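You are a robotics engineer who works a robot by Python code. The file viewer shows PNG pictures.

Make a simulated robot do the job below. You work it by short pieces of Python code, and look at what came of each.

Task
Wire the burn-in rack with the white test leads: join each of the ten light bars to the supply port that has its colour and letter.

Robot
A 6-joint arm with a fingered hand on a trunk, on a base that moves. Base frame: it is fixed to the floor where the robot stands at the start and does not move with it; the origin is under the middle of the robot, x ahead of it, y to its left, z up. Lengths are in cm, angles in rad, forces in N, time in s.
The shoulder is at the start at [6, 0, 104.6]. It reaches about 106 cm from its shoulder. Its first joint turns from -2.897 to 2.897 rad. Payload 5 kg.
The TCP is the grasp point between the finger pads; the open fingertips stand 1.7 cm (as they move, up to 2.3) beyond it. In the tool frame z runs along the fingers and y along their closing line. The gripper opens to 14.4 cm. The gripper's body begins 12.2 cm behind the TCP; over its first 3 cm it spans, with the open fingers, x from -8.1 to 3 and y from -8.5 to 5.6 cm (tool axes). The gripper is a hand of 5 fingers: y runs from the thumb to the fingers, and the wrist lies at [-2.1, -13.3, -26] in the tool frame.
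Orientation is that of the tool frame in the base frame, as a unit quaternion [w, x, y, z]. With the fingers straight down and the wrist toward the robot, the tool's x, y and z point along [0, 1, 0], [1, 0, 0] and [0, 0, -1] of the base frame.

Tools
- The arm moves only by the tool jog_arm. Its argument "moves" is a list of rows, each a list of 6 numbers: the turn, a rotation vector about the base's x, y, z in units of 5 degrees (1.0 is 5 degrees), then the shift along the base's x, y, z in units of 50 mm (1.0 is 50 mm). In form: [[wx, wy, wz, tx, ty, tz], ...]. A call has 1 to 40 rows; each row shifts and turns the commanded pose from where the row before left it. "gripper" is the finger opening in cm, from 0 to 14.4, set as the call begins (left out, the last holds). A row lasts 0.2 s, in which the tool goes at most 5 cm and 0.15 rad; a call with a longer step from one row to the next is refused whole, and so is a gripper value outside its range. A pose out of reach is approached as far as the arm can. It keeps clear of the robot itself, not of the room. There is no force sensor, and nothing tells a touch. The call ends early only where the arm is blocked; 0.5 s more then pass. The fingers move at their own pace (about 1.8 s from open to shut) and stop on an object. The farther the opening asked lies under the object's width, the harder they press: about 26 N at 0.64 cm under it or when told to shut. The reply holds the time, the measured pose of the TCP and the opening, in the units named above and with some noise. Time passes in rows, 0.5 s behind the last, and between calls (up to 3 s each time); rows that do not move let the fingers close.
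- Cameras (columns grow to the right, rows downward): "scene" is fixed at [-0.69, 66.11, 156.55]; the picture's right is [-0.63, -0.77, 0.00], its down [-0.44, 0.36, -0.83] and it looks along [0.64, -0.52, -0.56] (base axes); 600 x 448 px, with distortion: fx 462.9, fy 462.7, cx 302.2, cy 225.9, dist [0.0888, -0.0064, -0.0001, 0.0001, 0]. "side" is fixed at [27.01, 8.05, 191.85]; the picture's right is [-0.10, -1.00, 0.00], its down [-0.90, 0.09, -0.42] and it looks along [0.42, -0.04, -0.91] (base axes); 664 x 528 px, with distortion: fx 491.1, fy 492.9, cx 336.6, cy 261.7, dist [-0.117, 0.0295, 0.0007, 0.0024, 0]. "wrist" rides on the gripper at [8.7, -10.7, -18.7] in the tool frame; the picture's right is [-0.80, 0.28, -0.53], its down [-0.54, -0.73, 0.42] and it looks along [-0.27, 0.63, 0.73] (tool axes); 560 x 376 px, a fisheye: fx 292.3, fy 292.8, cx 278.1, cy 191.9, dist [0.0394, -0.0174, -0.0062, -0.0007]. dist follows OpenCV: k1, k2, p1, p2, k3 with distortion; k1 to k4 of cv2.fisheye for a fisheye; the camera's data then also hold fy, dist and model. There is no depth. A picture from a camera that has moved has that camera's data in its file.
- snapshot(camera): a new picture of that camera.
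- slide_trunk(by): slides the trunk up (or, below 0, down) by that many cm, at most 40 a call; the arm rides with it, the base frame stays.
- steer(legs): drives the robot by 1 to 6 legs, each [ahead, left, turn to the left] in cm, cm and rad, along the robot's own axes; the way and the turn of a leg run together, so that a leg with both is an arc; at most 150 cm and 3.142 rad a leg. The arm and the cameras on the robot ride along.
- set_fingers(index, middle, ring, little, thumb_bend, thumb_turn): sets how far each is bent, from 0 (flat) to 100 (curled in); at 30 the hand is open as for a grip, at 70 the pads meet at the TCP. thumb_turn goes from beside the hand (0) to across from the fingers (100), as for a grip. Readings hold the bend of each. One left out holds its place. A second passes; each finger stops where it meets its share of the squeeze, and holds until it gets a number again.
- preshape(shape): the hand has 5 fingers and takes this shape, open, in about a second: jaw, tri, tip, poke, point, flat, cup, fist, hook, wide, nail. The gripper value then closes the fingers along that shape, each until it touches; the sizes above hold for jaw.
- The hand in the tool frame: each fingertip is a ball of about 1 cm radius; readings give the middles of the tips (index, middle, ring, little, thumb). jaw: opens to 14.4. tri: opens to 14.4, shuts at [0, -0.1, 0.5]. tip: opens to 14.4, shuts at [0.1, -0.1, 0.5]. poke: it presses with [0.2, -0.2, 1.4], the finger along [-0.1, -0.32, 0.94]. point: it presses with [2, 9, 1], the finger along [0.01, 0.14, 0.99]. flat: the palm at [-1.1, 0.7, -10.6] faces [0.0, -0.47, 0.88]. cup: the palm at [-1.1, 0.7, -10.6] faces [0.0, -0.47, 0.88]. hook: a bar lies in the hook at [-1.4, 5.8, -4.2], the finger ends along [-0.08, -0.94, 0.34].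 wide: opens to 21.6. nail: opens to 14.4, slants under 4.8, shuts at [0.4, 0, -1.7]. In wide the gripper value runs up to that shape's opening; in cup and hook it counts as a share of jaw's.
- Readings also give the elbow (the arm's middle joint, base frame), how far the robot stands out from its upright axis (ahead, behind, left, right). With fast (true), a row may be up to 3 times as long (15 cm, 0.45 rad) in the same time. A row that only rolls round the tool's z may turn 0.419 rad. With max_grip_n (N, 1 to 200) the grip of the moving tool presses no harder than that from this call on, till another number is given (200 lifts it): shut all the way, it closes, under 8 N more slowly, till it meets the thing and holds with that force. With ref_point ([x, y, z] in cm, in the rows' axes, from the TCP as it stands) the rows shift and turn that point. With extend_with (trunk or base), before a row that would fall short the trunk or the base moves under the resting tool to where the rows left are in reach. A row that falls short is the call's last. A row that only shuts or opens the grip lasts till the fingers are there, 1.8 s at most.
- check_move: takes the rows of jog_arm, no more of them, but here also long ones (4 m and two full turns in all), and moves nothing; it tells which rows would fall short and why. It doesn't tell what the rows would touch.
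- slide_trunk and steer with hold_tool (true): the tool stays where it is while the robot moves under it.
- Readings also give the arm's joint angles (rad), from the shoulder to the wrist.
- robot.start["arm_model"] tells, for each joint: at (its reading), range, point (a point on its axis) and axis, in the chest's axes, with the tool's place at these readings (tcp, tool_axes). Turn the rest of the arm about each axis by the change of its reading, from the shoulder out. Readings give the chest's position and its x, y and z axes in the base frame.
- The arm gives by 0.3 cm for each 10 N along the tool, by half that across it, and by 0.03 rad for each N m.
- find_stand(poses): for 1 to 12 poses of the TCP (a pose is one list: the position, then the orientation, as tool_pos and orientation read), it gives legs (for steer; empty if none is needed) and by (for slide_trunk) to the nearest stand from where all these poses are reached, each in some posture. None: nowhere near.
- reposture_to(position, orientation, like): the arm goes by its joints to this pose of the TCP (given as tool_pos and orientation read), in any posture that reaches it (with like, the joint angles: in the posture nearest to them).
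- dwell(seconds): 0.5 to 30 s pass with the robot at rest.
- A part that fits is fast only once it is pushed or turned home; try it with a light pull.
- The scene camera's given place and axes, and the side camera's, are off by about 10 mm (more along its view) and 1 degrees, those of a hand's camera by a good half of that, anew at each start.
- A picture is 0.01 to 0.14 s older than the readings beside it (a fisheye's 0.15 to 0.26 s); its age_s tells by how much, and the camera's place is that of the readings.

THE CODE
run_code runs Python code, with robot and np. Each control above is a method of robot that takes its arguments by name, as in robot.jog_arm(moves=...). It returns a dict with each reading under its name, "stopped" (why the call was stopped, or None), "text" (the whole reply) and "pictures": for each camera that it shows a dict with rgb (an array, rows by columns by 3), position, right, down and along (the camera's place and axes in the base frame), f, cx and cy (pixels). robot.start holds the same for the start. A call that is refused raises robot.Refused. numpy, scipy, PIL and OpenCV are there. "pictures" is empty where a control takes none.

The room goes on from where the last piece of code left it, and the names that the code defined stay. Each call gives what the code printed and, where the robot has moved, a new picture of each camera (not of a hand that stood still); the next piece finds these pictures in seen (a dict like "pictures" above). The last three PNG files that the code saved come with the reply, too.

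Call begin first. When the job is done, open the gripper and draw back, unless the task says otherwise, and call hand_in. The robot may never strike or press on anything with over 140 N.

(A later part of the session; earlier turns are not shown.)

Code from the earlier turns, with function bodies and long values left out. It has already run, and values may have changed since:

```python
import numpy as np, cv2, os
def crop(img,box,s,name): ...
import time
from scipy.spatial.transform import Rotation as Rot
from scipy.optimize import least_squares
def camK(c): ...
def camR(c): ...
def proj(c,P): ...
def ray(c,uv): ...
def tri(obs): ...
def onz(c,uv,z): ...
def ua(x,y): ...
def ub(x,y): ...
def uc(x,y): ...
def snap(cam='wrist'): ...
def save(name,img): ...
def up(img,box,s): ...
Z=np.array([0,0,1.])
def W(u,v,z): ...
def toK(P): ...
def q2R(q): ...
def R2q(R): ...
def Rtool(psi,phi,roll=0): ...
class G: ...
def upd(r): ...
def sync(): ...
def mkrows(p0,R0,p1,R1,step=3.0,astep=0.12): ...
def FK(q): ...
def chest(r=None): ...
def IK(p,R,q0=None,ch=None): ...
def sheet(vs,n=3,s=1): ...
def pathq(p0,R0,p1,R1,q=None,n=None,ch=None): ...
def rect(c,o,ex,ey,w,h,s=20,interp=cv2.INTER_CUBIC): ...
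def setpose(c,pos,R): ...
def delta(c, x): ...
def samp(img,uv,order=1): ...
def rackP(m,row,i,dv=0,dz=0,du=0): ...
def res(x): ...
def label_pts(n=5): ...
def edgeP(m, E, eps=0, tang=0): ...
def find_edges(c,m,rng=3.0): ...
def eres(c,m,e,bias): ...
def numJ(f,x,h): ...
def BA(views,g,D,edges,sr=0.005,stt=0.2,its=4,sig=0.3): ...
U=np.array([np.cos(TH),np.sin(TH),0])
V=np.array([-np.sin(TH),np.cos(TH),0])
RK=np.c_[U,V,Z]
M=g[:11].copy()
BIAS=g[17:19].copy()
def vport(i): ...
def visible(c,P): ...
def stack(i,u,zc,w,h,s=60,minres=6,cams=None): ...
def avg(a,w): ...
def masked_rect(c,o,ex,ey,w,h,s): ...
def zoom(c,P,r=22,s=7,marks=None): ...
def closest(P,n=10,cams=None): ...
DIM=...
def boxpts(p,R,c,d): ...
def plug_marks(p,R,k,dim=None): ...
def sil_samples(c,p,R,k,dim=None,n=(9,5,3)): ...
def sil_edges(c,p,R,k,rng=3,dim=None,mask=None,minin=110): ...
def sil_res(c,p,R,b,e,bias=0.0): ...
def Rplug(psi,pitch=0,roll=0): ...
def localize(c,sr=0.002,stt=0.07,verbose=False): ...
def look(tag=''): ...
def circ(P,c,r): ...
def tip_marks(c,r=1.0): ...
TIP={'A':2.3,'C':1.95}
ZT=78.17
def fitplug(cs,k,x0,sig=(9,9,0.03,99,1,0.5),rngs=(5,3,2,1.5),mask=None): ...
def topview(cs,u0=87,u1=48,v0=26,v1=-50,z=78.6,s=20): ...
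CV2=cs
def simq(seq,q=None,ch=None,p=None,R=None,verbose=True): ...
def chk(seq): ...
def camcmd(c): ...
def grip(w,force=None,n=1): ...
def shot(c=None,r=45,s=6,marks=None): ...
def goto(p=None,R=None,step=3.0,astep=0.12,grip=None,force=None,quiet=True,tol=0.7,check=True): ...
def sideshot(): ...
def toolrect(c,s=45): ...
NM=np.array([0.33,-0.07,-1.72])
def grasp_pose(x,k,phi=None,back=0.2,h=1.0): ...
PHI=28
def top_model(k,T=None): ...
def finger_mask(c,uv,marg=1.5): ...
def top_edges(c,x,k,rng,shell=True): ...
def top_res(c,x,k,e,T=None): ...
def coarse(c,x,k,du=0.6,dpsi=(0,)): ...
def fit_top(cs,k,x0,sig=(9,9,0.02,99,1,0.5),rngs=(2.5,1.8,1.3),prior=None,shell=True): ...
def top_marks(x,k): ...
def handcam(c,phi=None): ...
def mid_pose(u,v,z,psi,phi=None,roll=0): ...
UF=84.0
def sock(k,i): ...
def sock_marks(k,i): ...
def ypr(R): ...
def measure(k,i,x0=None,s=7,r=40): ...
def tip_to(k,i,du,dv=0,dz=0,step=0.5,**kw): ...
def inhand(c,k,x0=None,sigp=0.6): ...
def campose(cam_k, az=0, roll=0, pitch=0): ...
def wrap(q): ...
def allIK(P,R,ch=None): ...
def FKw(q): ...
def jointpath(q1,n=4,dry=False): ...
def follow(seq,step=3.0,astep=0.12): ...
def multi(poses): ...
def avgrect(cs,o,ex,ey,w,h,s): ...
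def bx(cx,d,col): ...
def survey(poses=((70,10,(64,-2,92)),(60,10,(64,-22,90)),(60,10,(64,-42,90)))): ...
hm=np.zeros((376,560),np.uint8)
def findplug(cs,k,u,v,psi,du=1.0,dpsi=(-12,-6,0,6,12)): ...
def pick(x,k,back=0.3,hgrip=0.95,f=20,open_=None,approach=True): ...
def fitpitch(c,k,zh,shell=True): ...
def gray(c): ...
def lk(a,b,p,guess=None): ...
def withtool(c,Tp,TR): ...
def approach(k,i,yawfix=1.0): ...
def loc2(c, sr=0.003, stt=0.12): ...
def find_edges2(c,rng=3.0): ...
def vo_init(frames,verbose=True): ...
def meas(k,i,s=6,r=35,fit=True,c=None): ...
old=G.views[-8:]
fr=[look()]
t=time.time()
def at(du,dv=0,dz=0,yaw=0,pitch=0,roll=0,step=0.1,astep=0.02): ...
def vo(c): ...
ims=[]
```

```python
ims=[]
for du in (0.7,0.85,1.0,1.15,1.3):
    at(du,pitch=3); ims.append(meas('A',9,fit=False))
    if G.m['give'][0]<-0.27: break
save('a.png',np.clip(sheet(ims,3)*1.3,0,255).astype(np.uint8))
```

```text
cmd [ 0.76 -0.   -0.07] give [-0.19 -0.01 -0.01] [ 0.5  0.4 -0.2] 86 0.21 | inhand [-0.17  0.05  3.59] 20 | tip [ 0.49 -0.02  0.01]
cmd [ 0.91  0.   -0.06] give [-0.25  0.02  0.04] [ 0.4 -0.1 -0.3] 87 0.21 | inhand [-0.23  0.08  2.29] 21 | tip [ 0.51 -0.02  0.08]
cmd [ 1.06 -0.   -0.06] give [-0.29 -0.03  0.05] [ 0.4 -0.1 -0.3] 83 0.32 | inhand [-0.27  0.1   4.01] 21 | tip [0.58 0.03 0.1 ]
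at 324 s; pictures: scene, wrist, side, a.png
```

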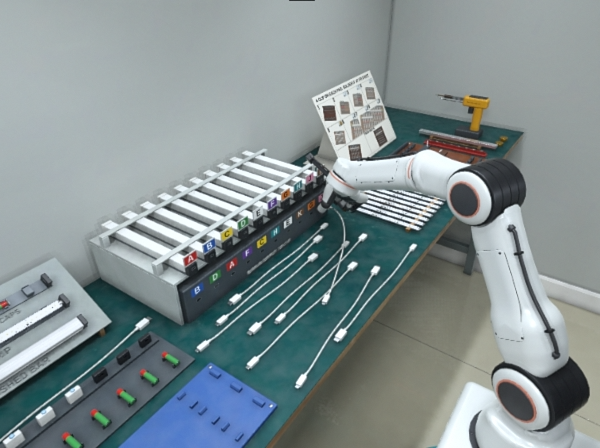

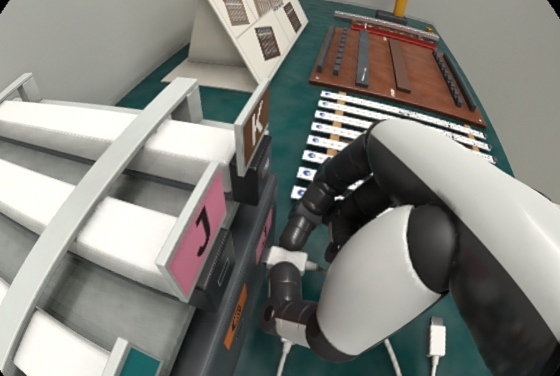

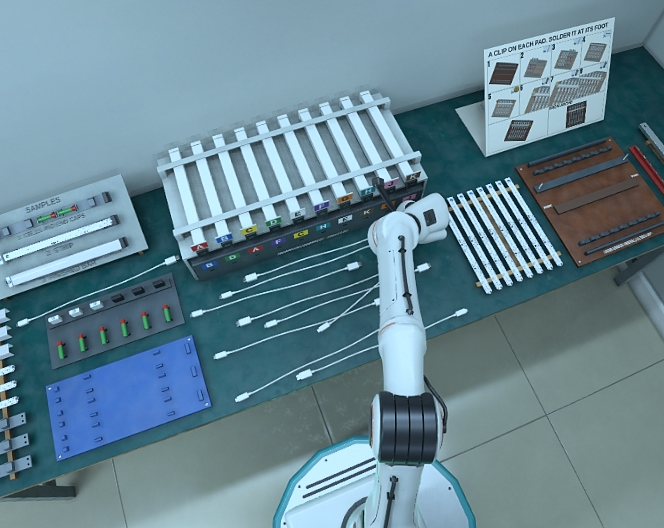

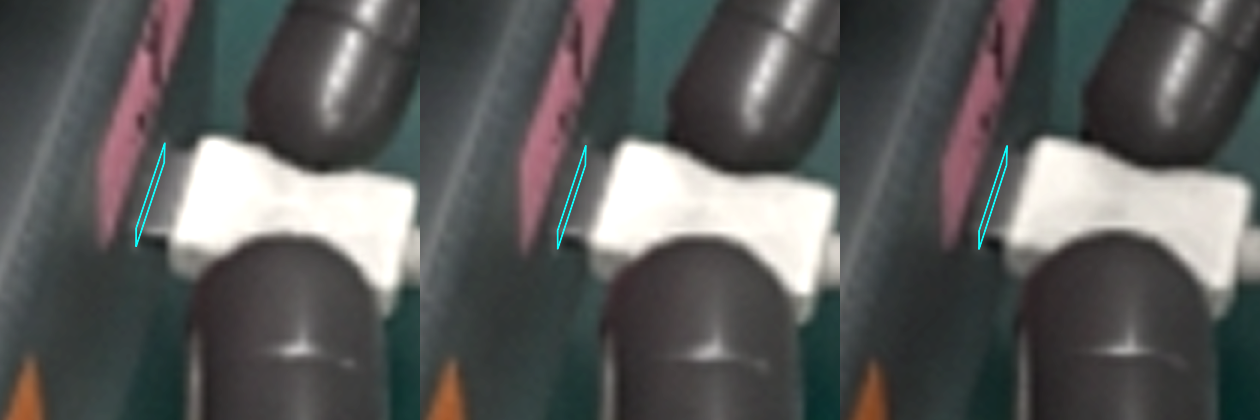

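```python
ims=[]
for du,dz in ((1.0,-0.1),(1.0,-0.2),(1.1,-0.2),(1.2,-0.25),(1.3,-0.25)):
    at(du,dz=dz,pitch=3); ims.append(meas('A',9,fit=False))
    if G.m['give'][0]<-0.33: break
save('a.png',np.clip(sheet(ims,3)*1.3,0,255).astype(np.uint8))
```

```text
cmd [ 1.06 -0.   -0.16] give [-0.14 -0.05  0.13] [ 0.4 -0.1 -0.2] 84 0.21 | inhand [-0.25  0.11  3.91] 19 | tip [0.75 0.02 0.08]
cmd [ 1.06 -0.   -0.26] give [-0.05 -0.02  0.18] [ 0.4 -0.1 -0.2] 83 0.22 | inhand [-0.24  0.1   2.94] 20 | tip [ 0.85 -0.01  0.03]
cmd [ 1.16  0.   -0.25] give [-0.19  0.    0.11] [ 0.4 -0.1 -0.2] 83 0.23 | inhand [-0.19  0.09  1.56] 18 | tip [ 0.86 -0.05 -0.02]
cmd [ 1.26  0.   -0.3 ] give [-0.23 -0.02  0.16] [ 0.4 -0.2 -0.2] 85 0.21 | inhand [-0.21  0.09  2.2 ] 18 | tip [ 0.9  -0.03 -0.02]
cmd [ 1.36 -0.   -0.29] give [-0.24 -0.04  0.12] [ 0.4 -0.2 -0.2] 86 0.21 | inhand [-0.23  0.09  2.08] 19 | tip [ 0.96 -0.06 -0.06]
at 326 s; pictures: scene, wrist, side, a.png
```

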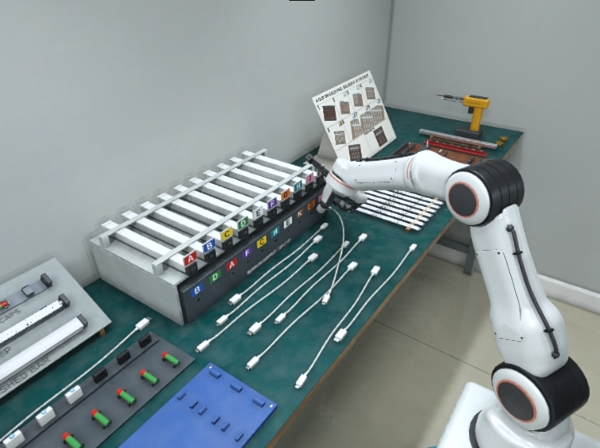

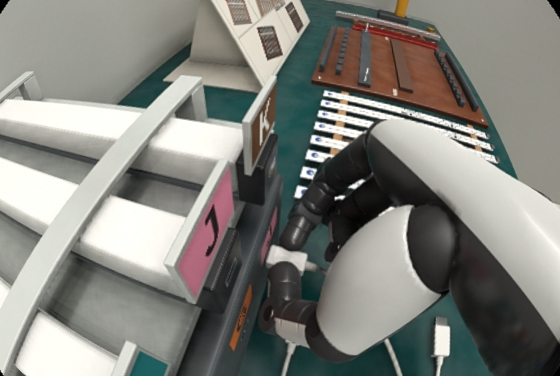

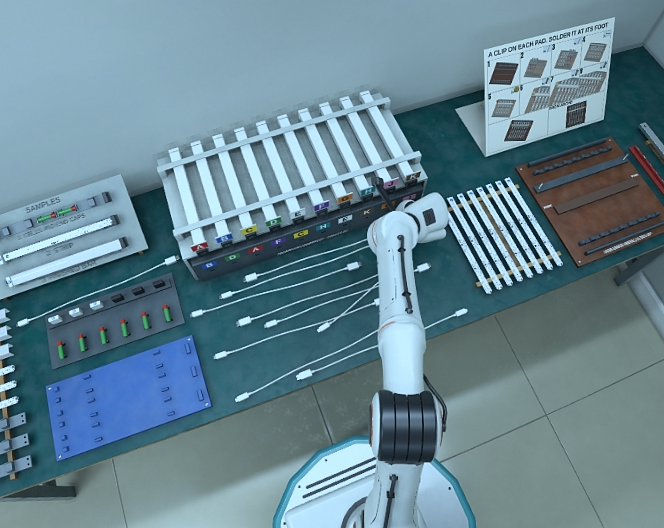

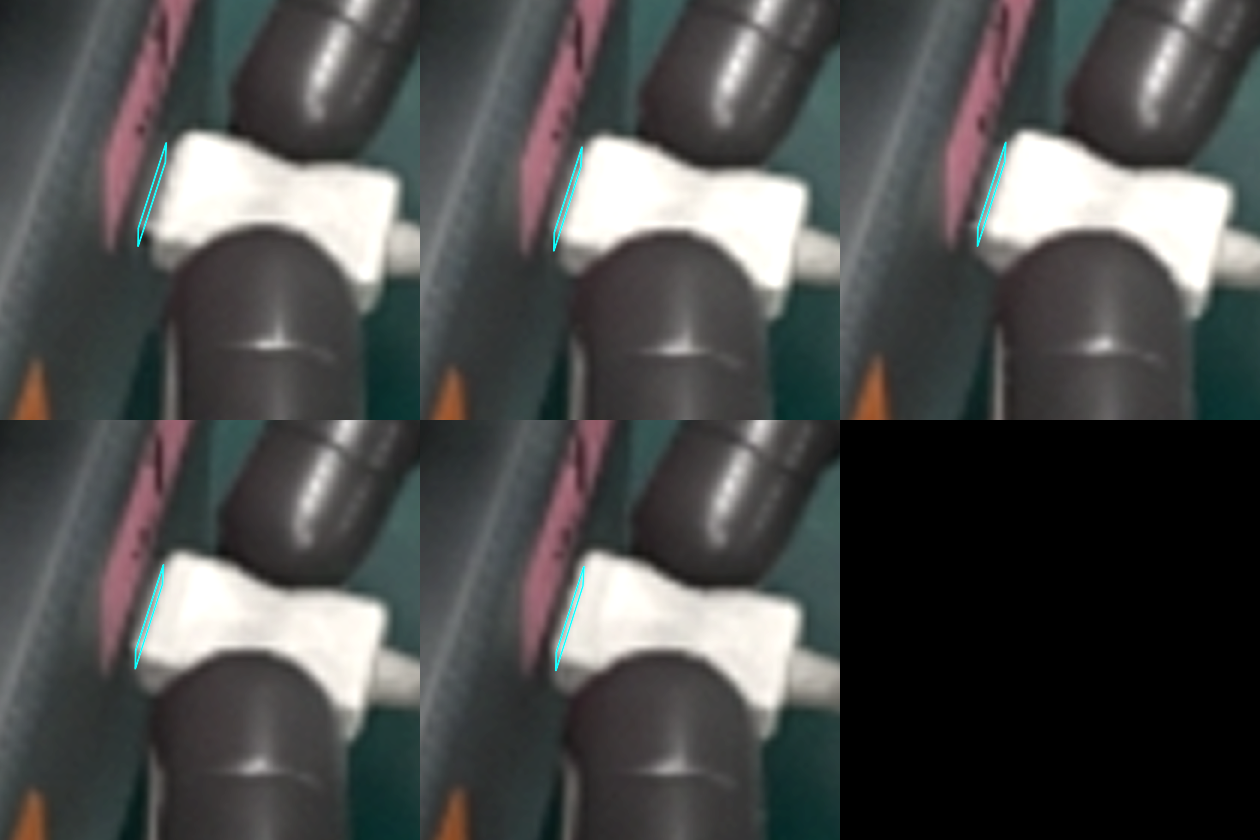

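```python
ims=[]
for du,dz in ((1.42,-0.27),(1.05,-0.15),(0.9,-0.1),(0.8,-0.1),(1.3,-0.25),(1.05,-0.15)):
    at(du,dz=dz,pitch=3); ims.append(meas('A',9,fit=False))
grip(2.8,20,3); ims.append(meas('A',9,fit=False))
goto(G.cp+2.5*Z-1.5*U,step=0.6); goto(G.cp+4*Z-7*U,step=1.5)
def plugged(k,i,cs):
    x=np.r_[sock(k,i)-np.array([DIM[k]['b'][0]/2+0.05,0,0]),0,0,0]
    y,n,mad=fit_top(cs,k,x,sig=(9,0.03,0.03,3,3,1),shell=False); print('plugged',k,i,'centre-to-face',round(UF-y[0],3),(y-x).round(2),n,mad); return y
c=localize(look()); y=plugged('A',9,[c])
save('a.png',np.clip(sheet(ims+[zoom(c,W(*y[:3]),35,6,top_marks(y,'A'))],4)*1.0,0,255).astype(np.uint8))
```

```text
cmd [ 1.48 -0.   -0.3 ] give [-0.33 -0.06  0.14] [ 0.4 -0.1 -0.2] 85 0.22 | inhand [-0.24  0.09  2.84] 19 | tip [ 0.98 -0.06 -0.05]
cmd [ 1.11  0.   -0.2 ] give [ 0.02 -0.03  0.05] [ 0.4 -0.1 -0.2] 86 0.2 | inhand [-0.23  0.07  2.66] 20 | tip [ 0.98 -0.05 -0.04]
cmd [ 0.96  0.   -0.16] give [ 0.12 -0.02 -0.  ] [ 0.4 -0.1 -0.1] 82 0.25 | inhand [-0.18  0.06  1.85] 19 | tip [ 0.99 -0.08 -0.06]
cmd [ 0.86 -0.   -0.17] give [ 0.14  0.02 -0.01] [ 0.4 -0.  -0.1] 81 0.28 | inhand [-0.11  0.06  0.85] 18 | tip [ 0.97 -0.08 -0.07]
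cmd [ 1.36 -0.   -0.29] give [-0.31 -0.02  0.07] [ 0.4 -0.1 -0.2] 84 0.16 | inhand [-0.16  0.08  1.22] 18 | tip [ 0.97 -0.09 -0.1 ]
cmd [ 1.11  0.   -0.2 ] give [-0.05 -0.02 -0.  ] [ 0.4 -0.1 -0.2] 85 0.2 | inhand [-0.17  0.08  1.41] 19 | tip [ 0.97 -0.09 -0.09]
cmd [ 1.11  0.   -0.2 ] give [ 0.11  0.01 -0.02] [ 0.4  0.  -0.1] 83 0.17 | inhand [-0.34 -0.    2.6 ] 33 | tip [ 0.96 -0.09 -0.13]
plugged A 9 centre-to-face 1.372 [ 0.02  0.03 -0.02 -0.25 -0.37  0.57] 34 0.12
at 336 s; pictures: scene, wrist, side, a.png
```

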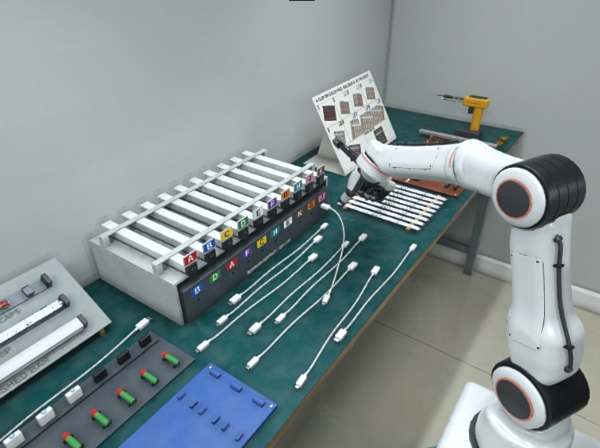

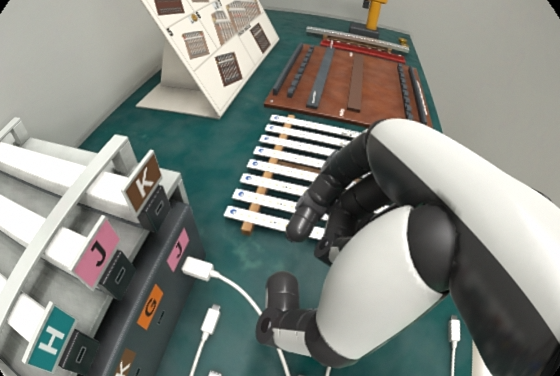

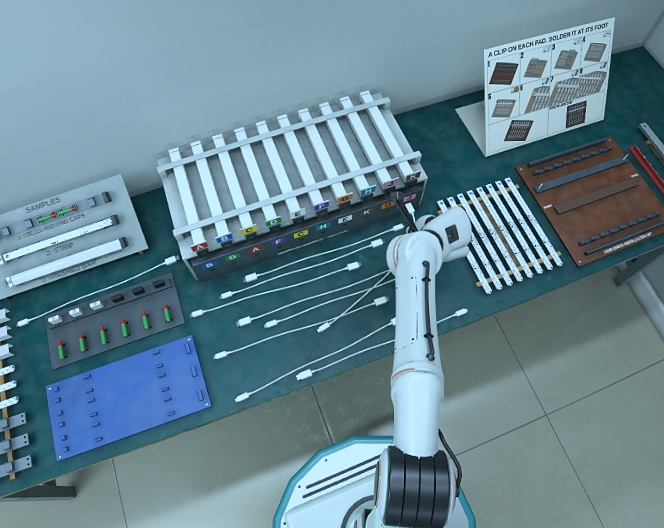

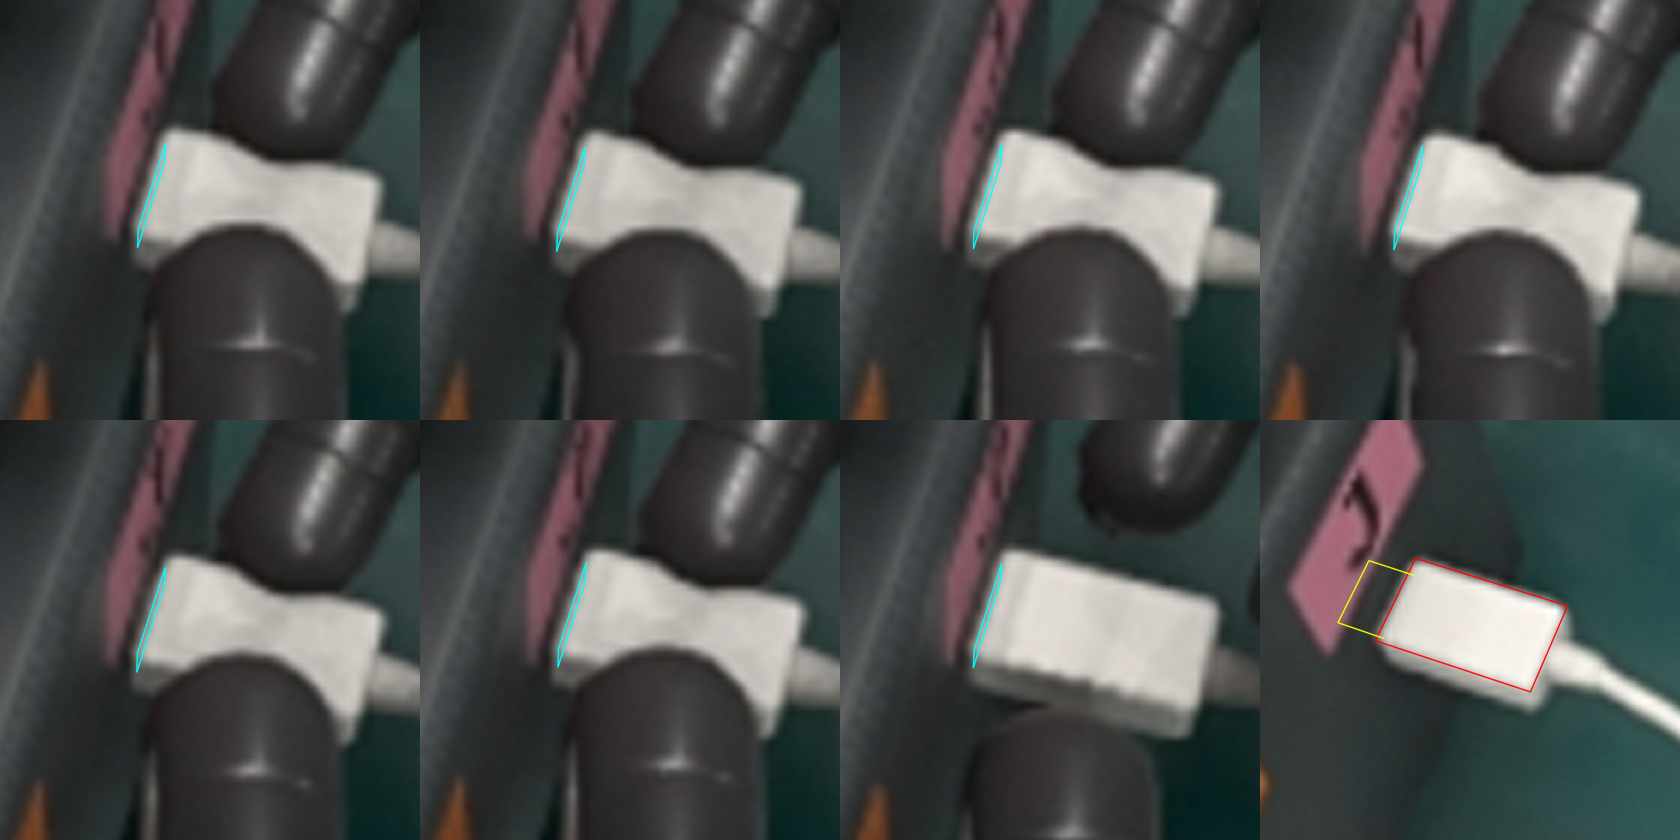

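```python
G.done={('A',9)}
goto(W(66,-40,97),Rtool(30,20))
SURV=((60,10,(62,-42,94)),(70,5,(60,-22,94)),(70,5,(60,-2,94)))
cs=survey(SURV)
save('a.png',topview(cs,s=18))
```

```text
at 344 s; pictures: scene, wrist, side, a.png
```

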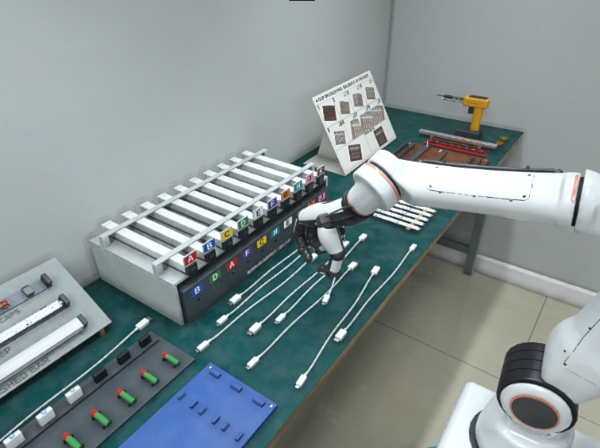

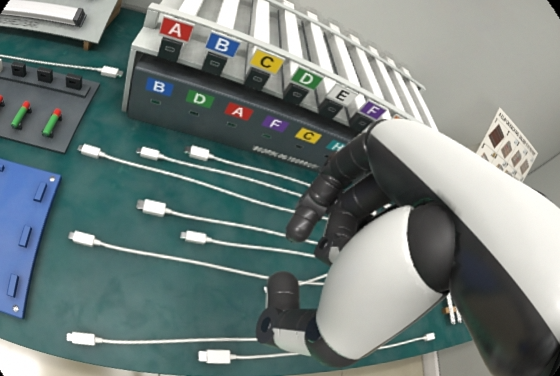

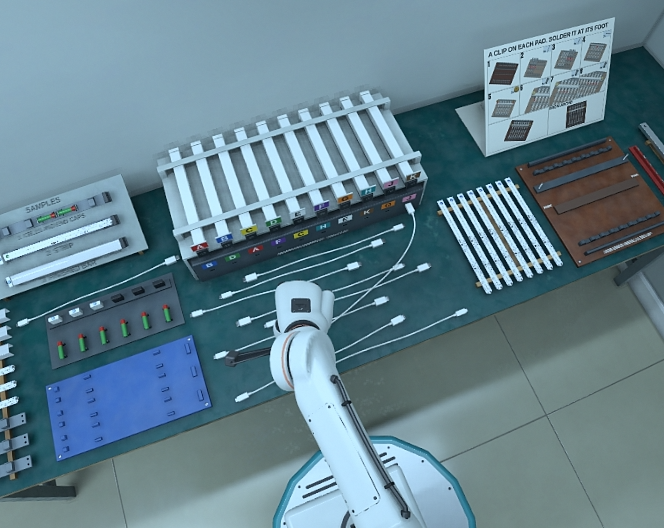

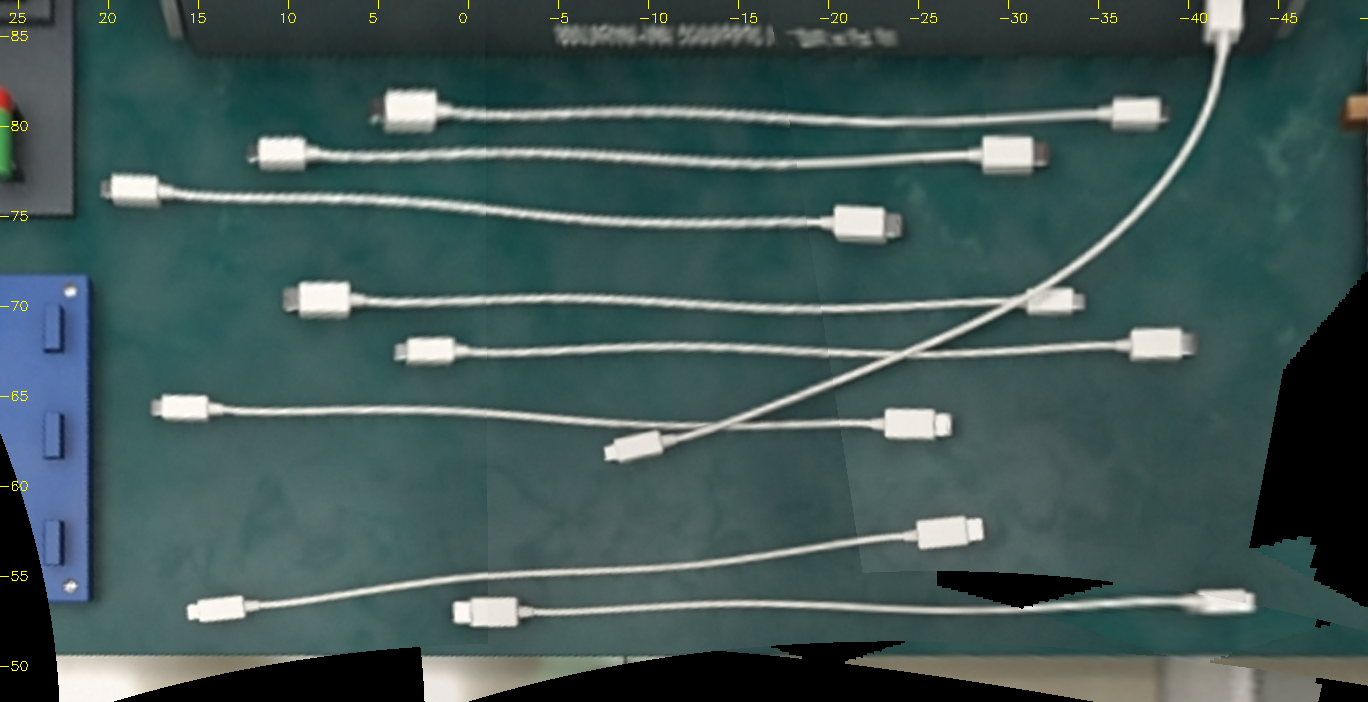

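```python
def via(u,v,z,psi,phi=None,**kw):
    # turn in steps of at most 60 degrees so that the turn goes the intended way
    R0=G.cR; a=R0[:,1]; p0=toK(G.cp+R0@NM); psi0=getattr(G,'psi',None)
    cur=np.degrees(np.arctan2(-(toK(a)[0])*-1,-toK(a)[1]))   # yaw of the tool from its y axis
    if cur<-150: cur+=360
    phi0=np.degrees(np.arctan2(R0[2,0],-R0[2,2])); phi=PHI if phi is None else phi
    n=int(max(1,np.ceil(abs(psi-cur)/60)))
    for t in np.linspace(0,1,n+1)[1:]:
        p=p0+(np.array([u,v,z])-p0)*t; goto(*mid_pose(*p,cur+(psi-cur)*t,phi0+(phi-phi0)*t),**kw)
def curpsi():
    a=toK(G.cR[:,1]); return np.degrees(np.arctan2(a[0],-a[1]))
print(curpsi())
x=findplug(cs,'C',62.25,-9.2,103)
via(x[0],x[1],86,x[3],15,grip=2.2)
P,R=grasp_pose(x,'C',15,back=-0.3,h=1.35); goto(P+1.5*Z,R); goto(P,R,step=0.5); ims=[shot(r=40,s=5)]
grip(0,3,3); ims.append(shot(r=40,s=5))
goto(G.cp-3.0*U,step=0.5); ims.append(shot(r=40,s=5))
grip(2.4,20,3); goto(G.cp+5*Z-3*V); c=localize(look())
x=findplug([c],'C',x[0]-3,x[1],x[3],du=1.5,dpsi=(-10,0,10,20)); ims.append(zoom(c,W(*x[:3]),40,5,top_marks(x,'C')))
save('a.png',sheet(ims,4))
```

```text
70.0
plug C [ 62.14  -9.47  78.62 101.81   0.01   0.1 ] 28 0.17
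gw 2.22 tips [ 0.27  2.13 -1.64  0.31 -2.15 -1.79] read-cmd [ 0.169  0.313 -0.053]
gw 0.51 tips [ 0.45  1.17 -1.63  0.27 -1.6  -1.75] read-cmd [ 0.162  0.211 -0.013]
gw 0.45 tips [ 0.51  1.28 -1.53  0.27 -1.6  -1.75] read-cmd [0.166 0.152 0.097]
plug C [ 59.89 -10.25  78.62 116.7    0.12   0.37] 33 0.39
at 354 s; pictures: scene, wrist, side, a.png
```

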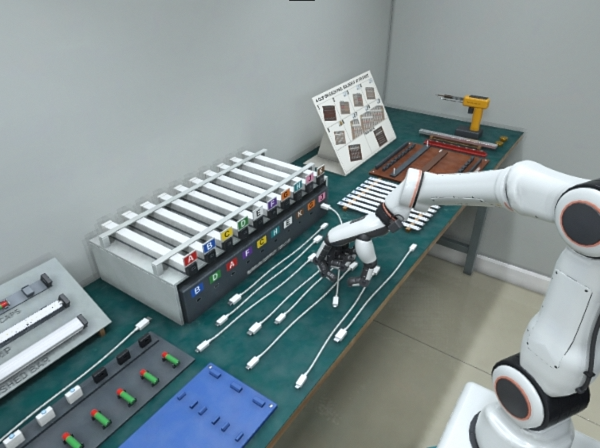

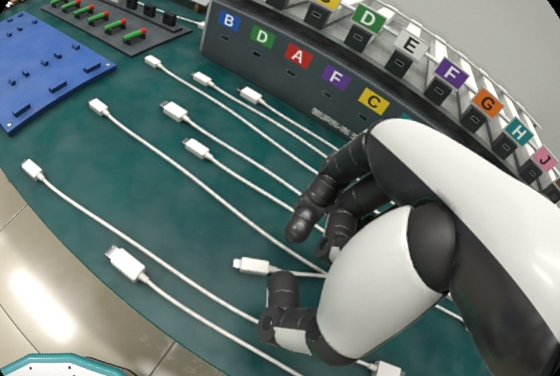

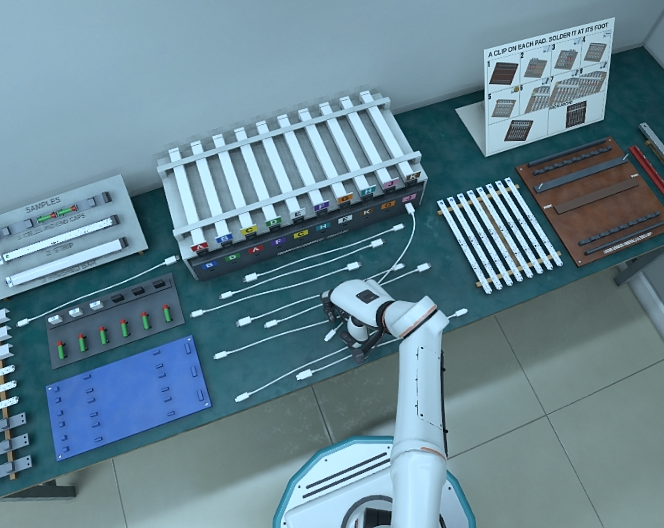

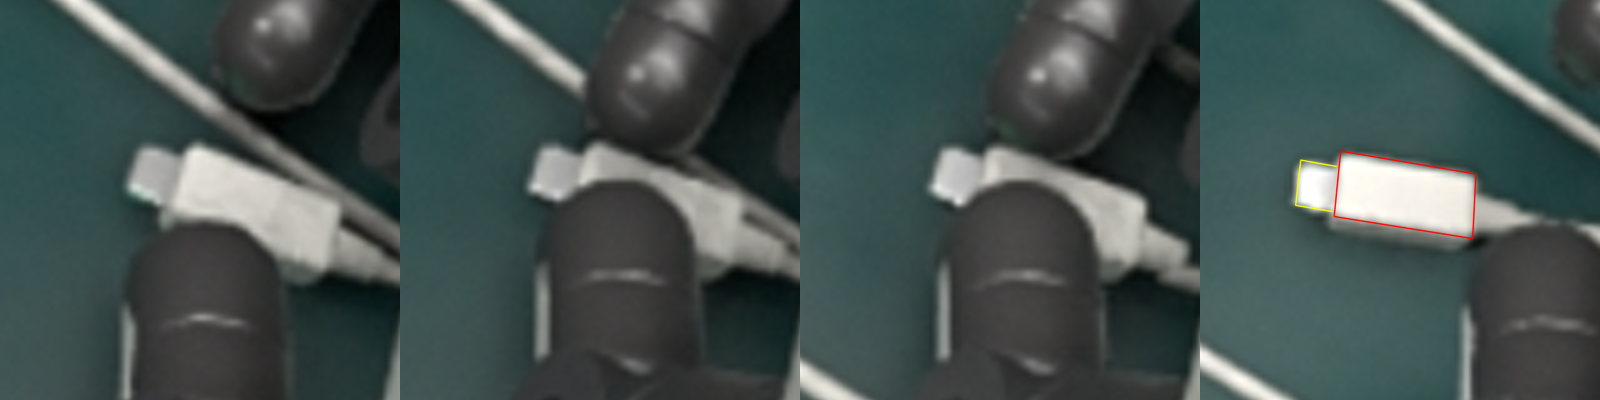

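```python
via(x[0],x[1],85,x[3],PHI)
ims=pick(x,'C',back=0.3,f=10)
via(61,-16,92,115,step=2); via(62,-36,104,125,step=2); via(58,-49,98,140,step=2); via(55.5,-49,84,140,step=2)
via(56.5,-41,81.5,115,step=1.5); via(58.5,-34,81,100,step=1.5); 
def putdown(u,v,psi,k,up=8,back=0):
    via(u,v,ZT+1.35,psi,step=1); grip({'A':2.7,'C':2.4}[k],20,3); goto(G.cp+2*Z,step=1); goto(G.cp+(up-2)*Z,step=2)
ims.append(shot(r=40,s=5)); putdown(58.5,-34,100,'C',12)
cs=survey(((70,10,(62,-46,93)),))
save('a.png',sheet(ims,4)); save('b.png',topview(cs,v0=-5,v1=-55,s=16))
```

```text
refit [-0.27 -0.21 -0.    0.57 -0.02  0.04] 22 0.14
closed gw 0.95 read-cmd [0.16 0.29 0.02]
lifted gw 0.54 inhand [0.36 0.39 0.93 0.2  0.01 0.2 ] 16 0.32
Traceback (most recent call last):
  File "code64", line 3, in <module>
    via(61,-16,92,115,step=2); via(62,-36,104,125,step=2); via(58,-49,98,140,step=2); via(55.5,-49,84,140,step=2)
                               ~~~^^^^^^^^^^^^^^^^^^^^^^^
  File "code63", line 9, in via
    p=p0+(np.array([u,v,z])-p0)*t; goto(*mid_pose(*p,cur+(psi-cur)*t,phi0+(phi-phi0)*t),**kw)
                                   ~~~~^^^^^^^^^^^^^^^^^^^^^^^^^^^^^^^^^^^^^^^^^^^^^^^^^^^^^^
  File "code27", line 7, in goto
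    raise RuntimeError('path bad E=%.2f margin=%.2f q6min=%.2f q_end=%s'%(E,m,np.abs(Q[:,5]).min(),Q[-1]))
RuntimeError: path bad E=0.39 margin=-0.28 q6min=1.77 q_end=[ 0.875  0.816  0.     0.446 -0.734  3.141 -2.506]
at 364 s; pictures: scene, wrist, side
```

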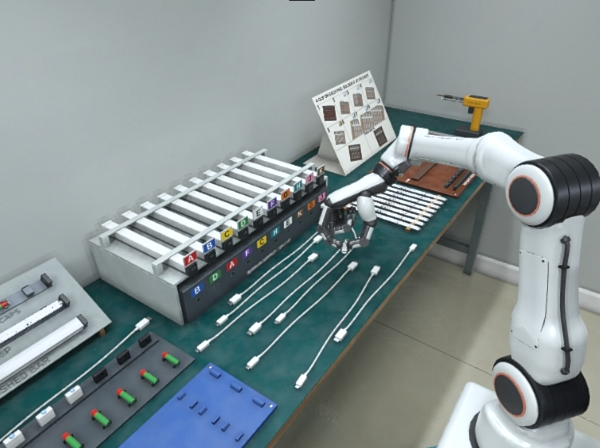

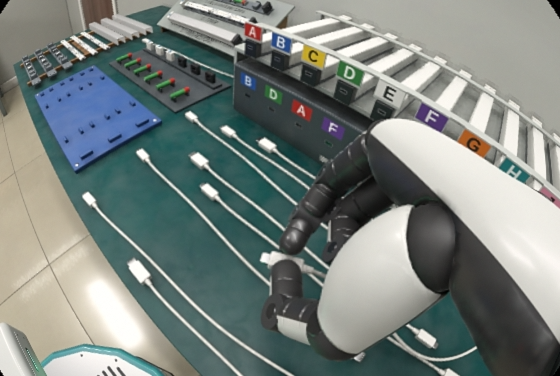

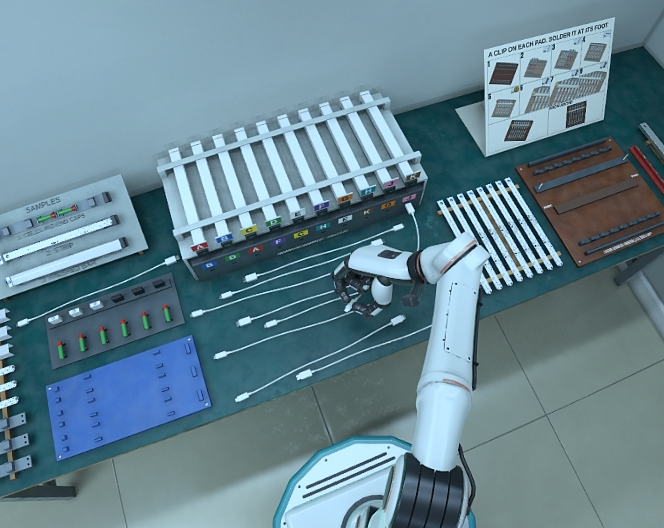

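```python
ims.append(shot(r=40,s=5))
via(58,-34,99,90,step=2); via(55,-47,93,85,step=2); via(54.5,-48,83.5,90,step=2)
via(56.5,-41,81.5,95,step=1.5); via(58.5,-34,81,95,step=1.5); 
def putdown(u,v,psi,k,up=8,phi=None):
    via(u,v,ZT+1.3,psi,phi,step=1); grip({'A':2.7,'C':2.4}[k],20,3); goto(G.cp+2*Z,step=1); goto(G.cp+(up-2)*Z,step=2)
ims.append(shot(r=40,s=5)); putdown(58.5,-34,95,'C',10)
cs=survey(((60,10,(62,-48,93)),))
save('a.png',sheet(ims,5)); save('b.png',topview(cs,v0=-5,v1=-55,s=16))
```

```text
gw 0.42 tips [ 0.52  1.22 -1.5   0.32 -1.51 -1.87] read-cmd [ 0.23   0.222 -0.036]
gw 0.46 tips [ 0.52  1.22 -1.5   0.27 -1.65 -1.82] read-cmd [0.06  0.119 0.174]
at 380 s; pictures: scene, wrist, side, a.png, b.png
```

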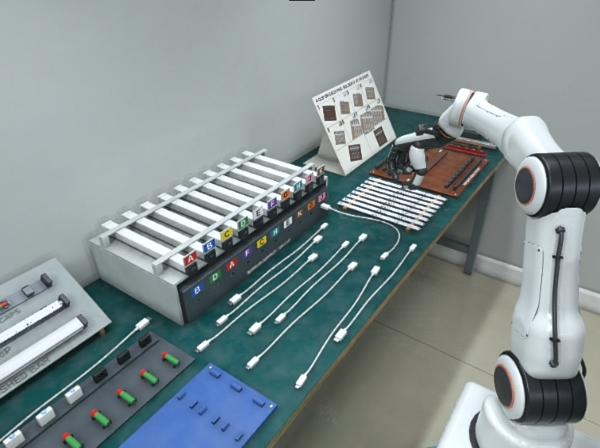

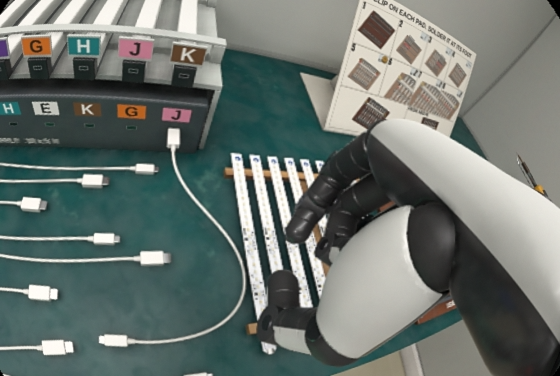

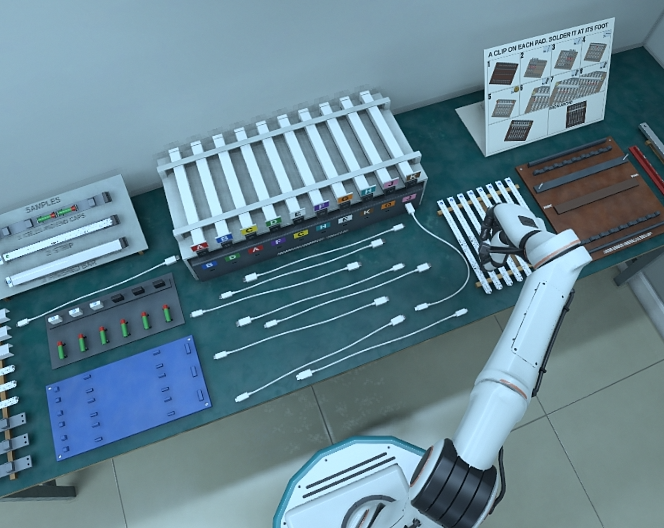

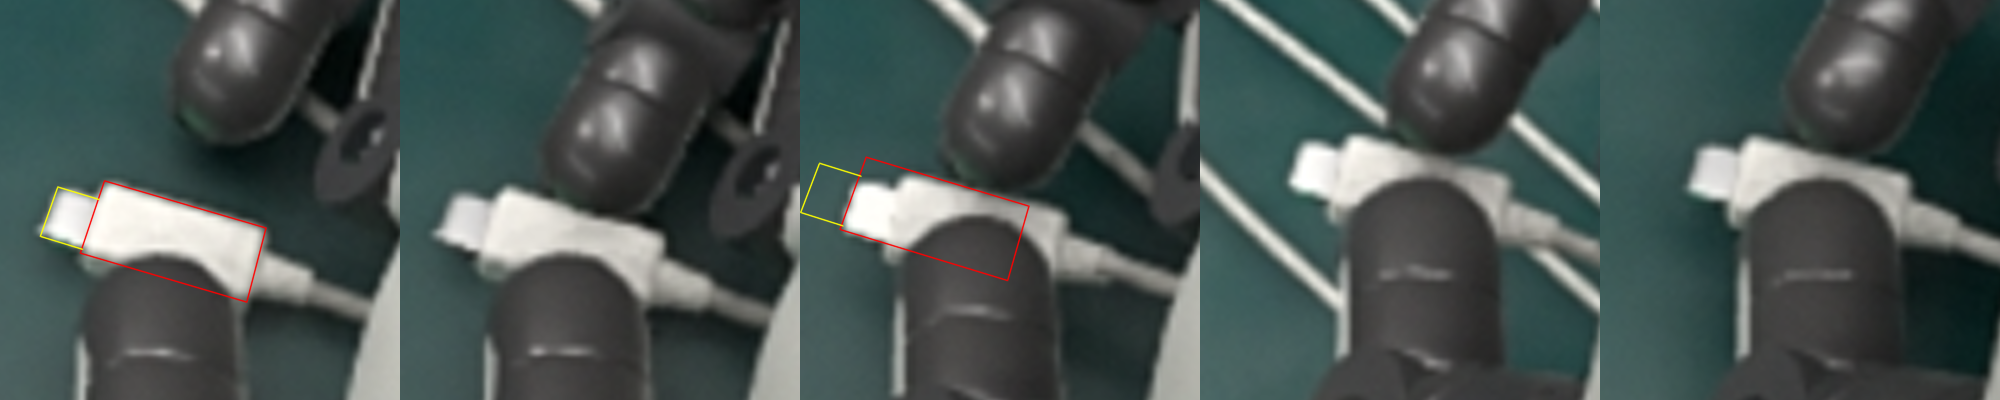

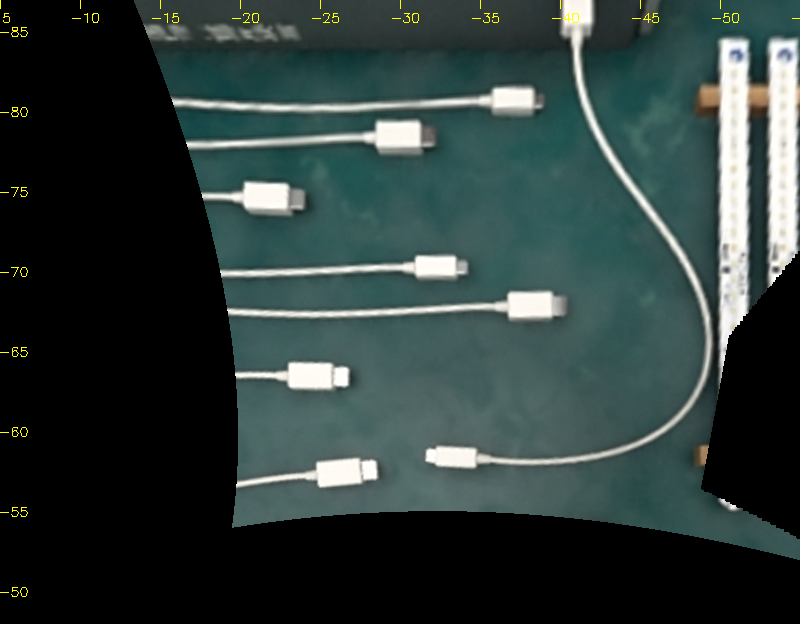

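```python
def rgrab(x,k,phi=8,h=1.0,f=6,back=0.0):
    # reverse grip: tool x toward the cord
    y=x.copy(); y[3]=x[3]+180 if x[3]<0 else x[3]-180
    via(y[0],y[1],84.5,y[3],phi,grip={'A':2.6,'C':2.3}[k],force=20)
    P,R=grasp_pose(y,k,phi,back=back,h=1.5); goto(P,R,step=1.5)
    cc=camcmd(look()); z_=coarse(cc,x,k,0.6,(-4,0,4)); z_,n,mad=fit_top([cc],k,z_,sig=(9,9,0.02,99,0.5,0.5),shell=False); print('refit',(z_-x).round(2),n,mad)
    if n>15 and mad<0.6: y[:2]=z_[:2]
    P,R=grasp_pose(y,k,phi,back=back,h=1.4); goto(P,R,step=1); P,R=grasp_pose(y,k,phi,back=back,h=h); goto(P,R,step=0.5)
    grip(0,5,3); goto(G.cp+0.9*Z,step=0.4); grip(0,f,3); goto(G.cp+2*Z,step=0.7); return shot(r=40,s=5)
x=findplug(cs+CV2,'A',74.6,-21.8,-90)
ims=[rgrab(x,'A',f=8)]
via(66,-33,84,100,8,step=1.5); via(72,-26,82,125,8,step=1.5); via(74,-26,81,135,8,step=1.5); ims.append(shot(r=40,s=5))
putdown(74,-26,135,'A',9,phi=8)
cs=survey(((70,10,(62,-18,93)),(50,10,(66,-36,91))))
save('a.png',sheet(ims,2)); save('b.png',topview(cs,v0=20,v1=-50,s=16))
```

```text
plug A [ 74.51 -21.79  78.66 -92.25   0.06   0.  ] 67 0.1
refit [-0.41  0.12 -0.   -0.22 -0.18 -0.14] 24 0.13
gw 0.95 tips [ 0.49  1.33 -1.48  0.29 -1.77 -1.84] read-cmd [0.194 0.142 0.039]
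gw 0.95 tips [ 0.49  1.33 -1.48  0.29 -1.77 -1.84] read-cmd [0.013 0.259 0.019]
at 407 s; pictures: scene, wrist, side, a.png, b.png
```

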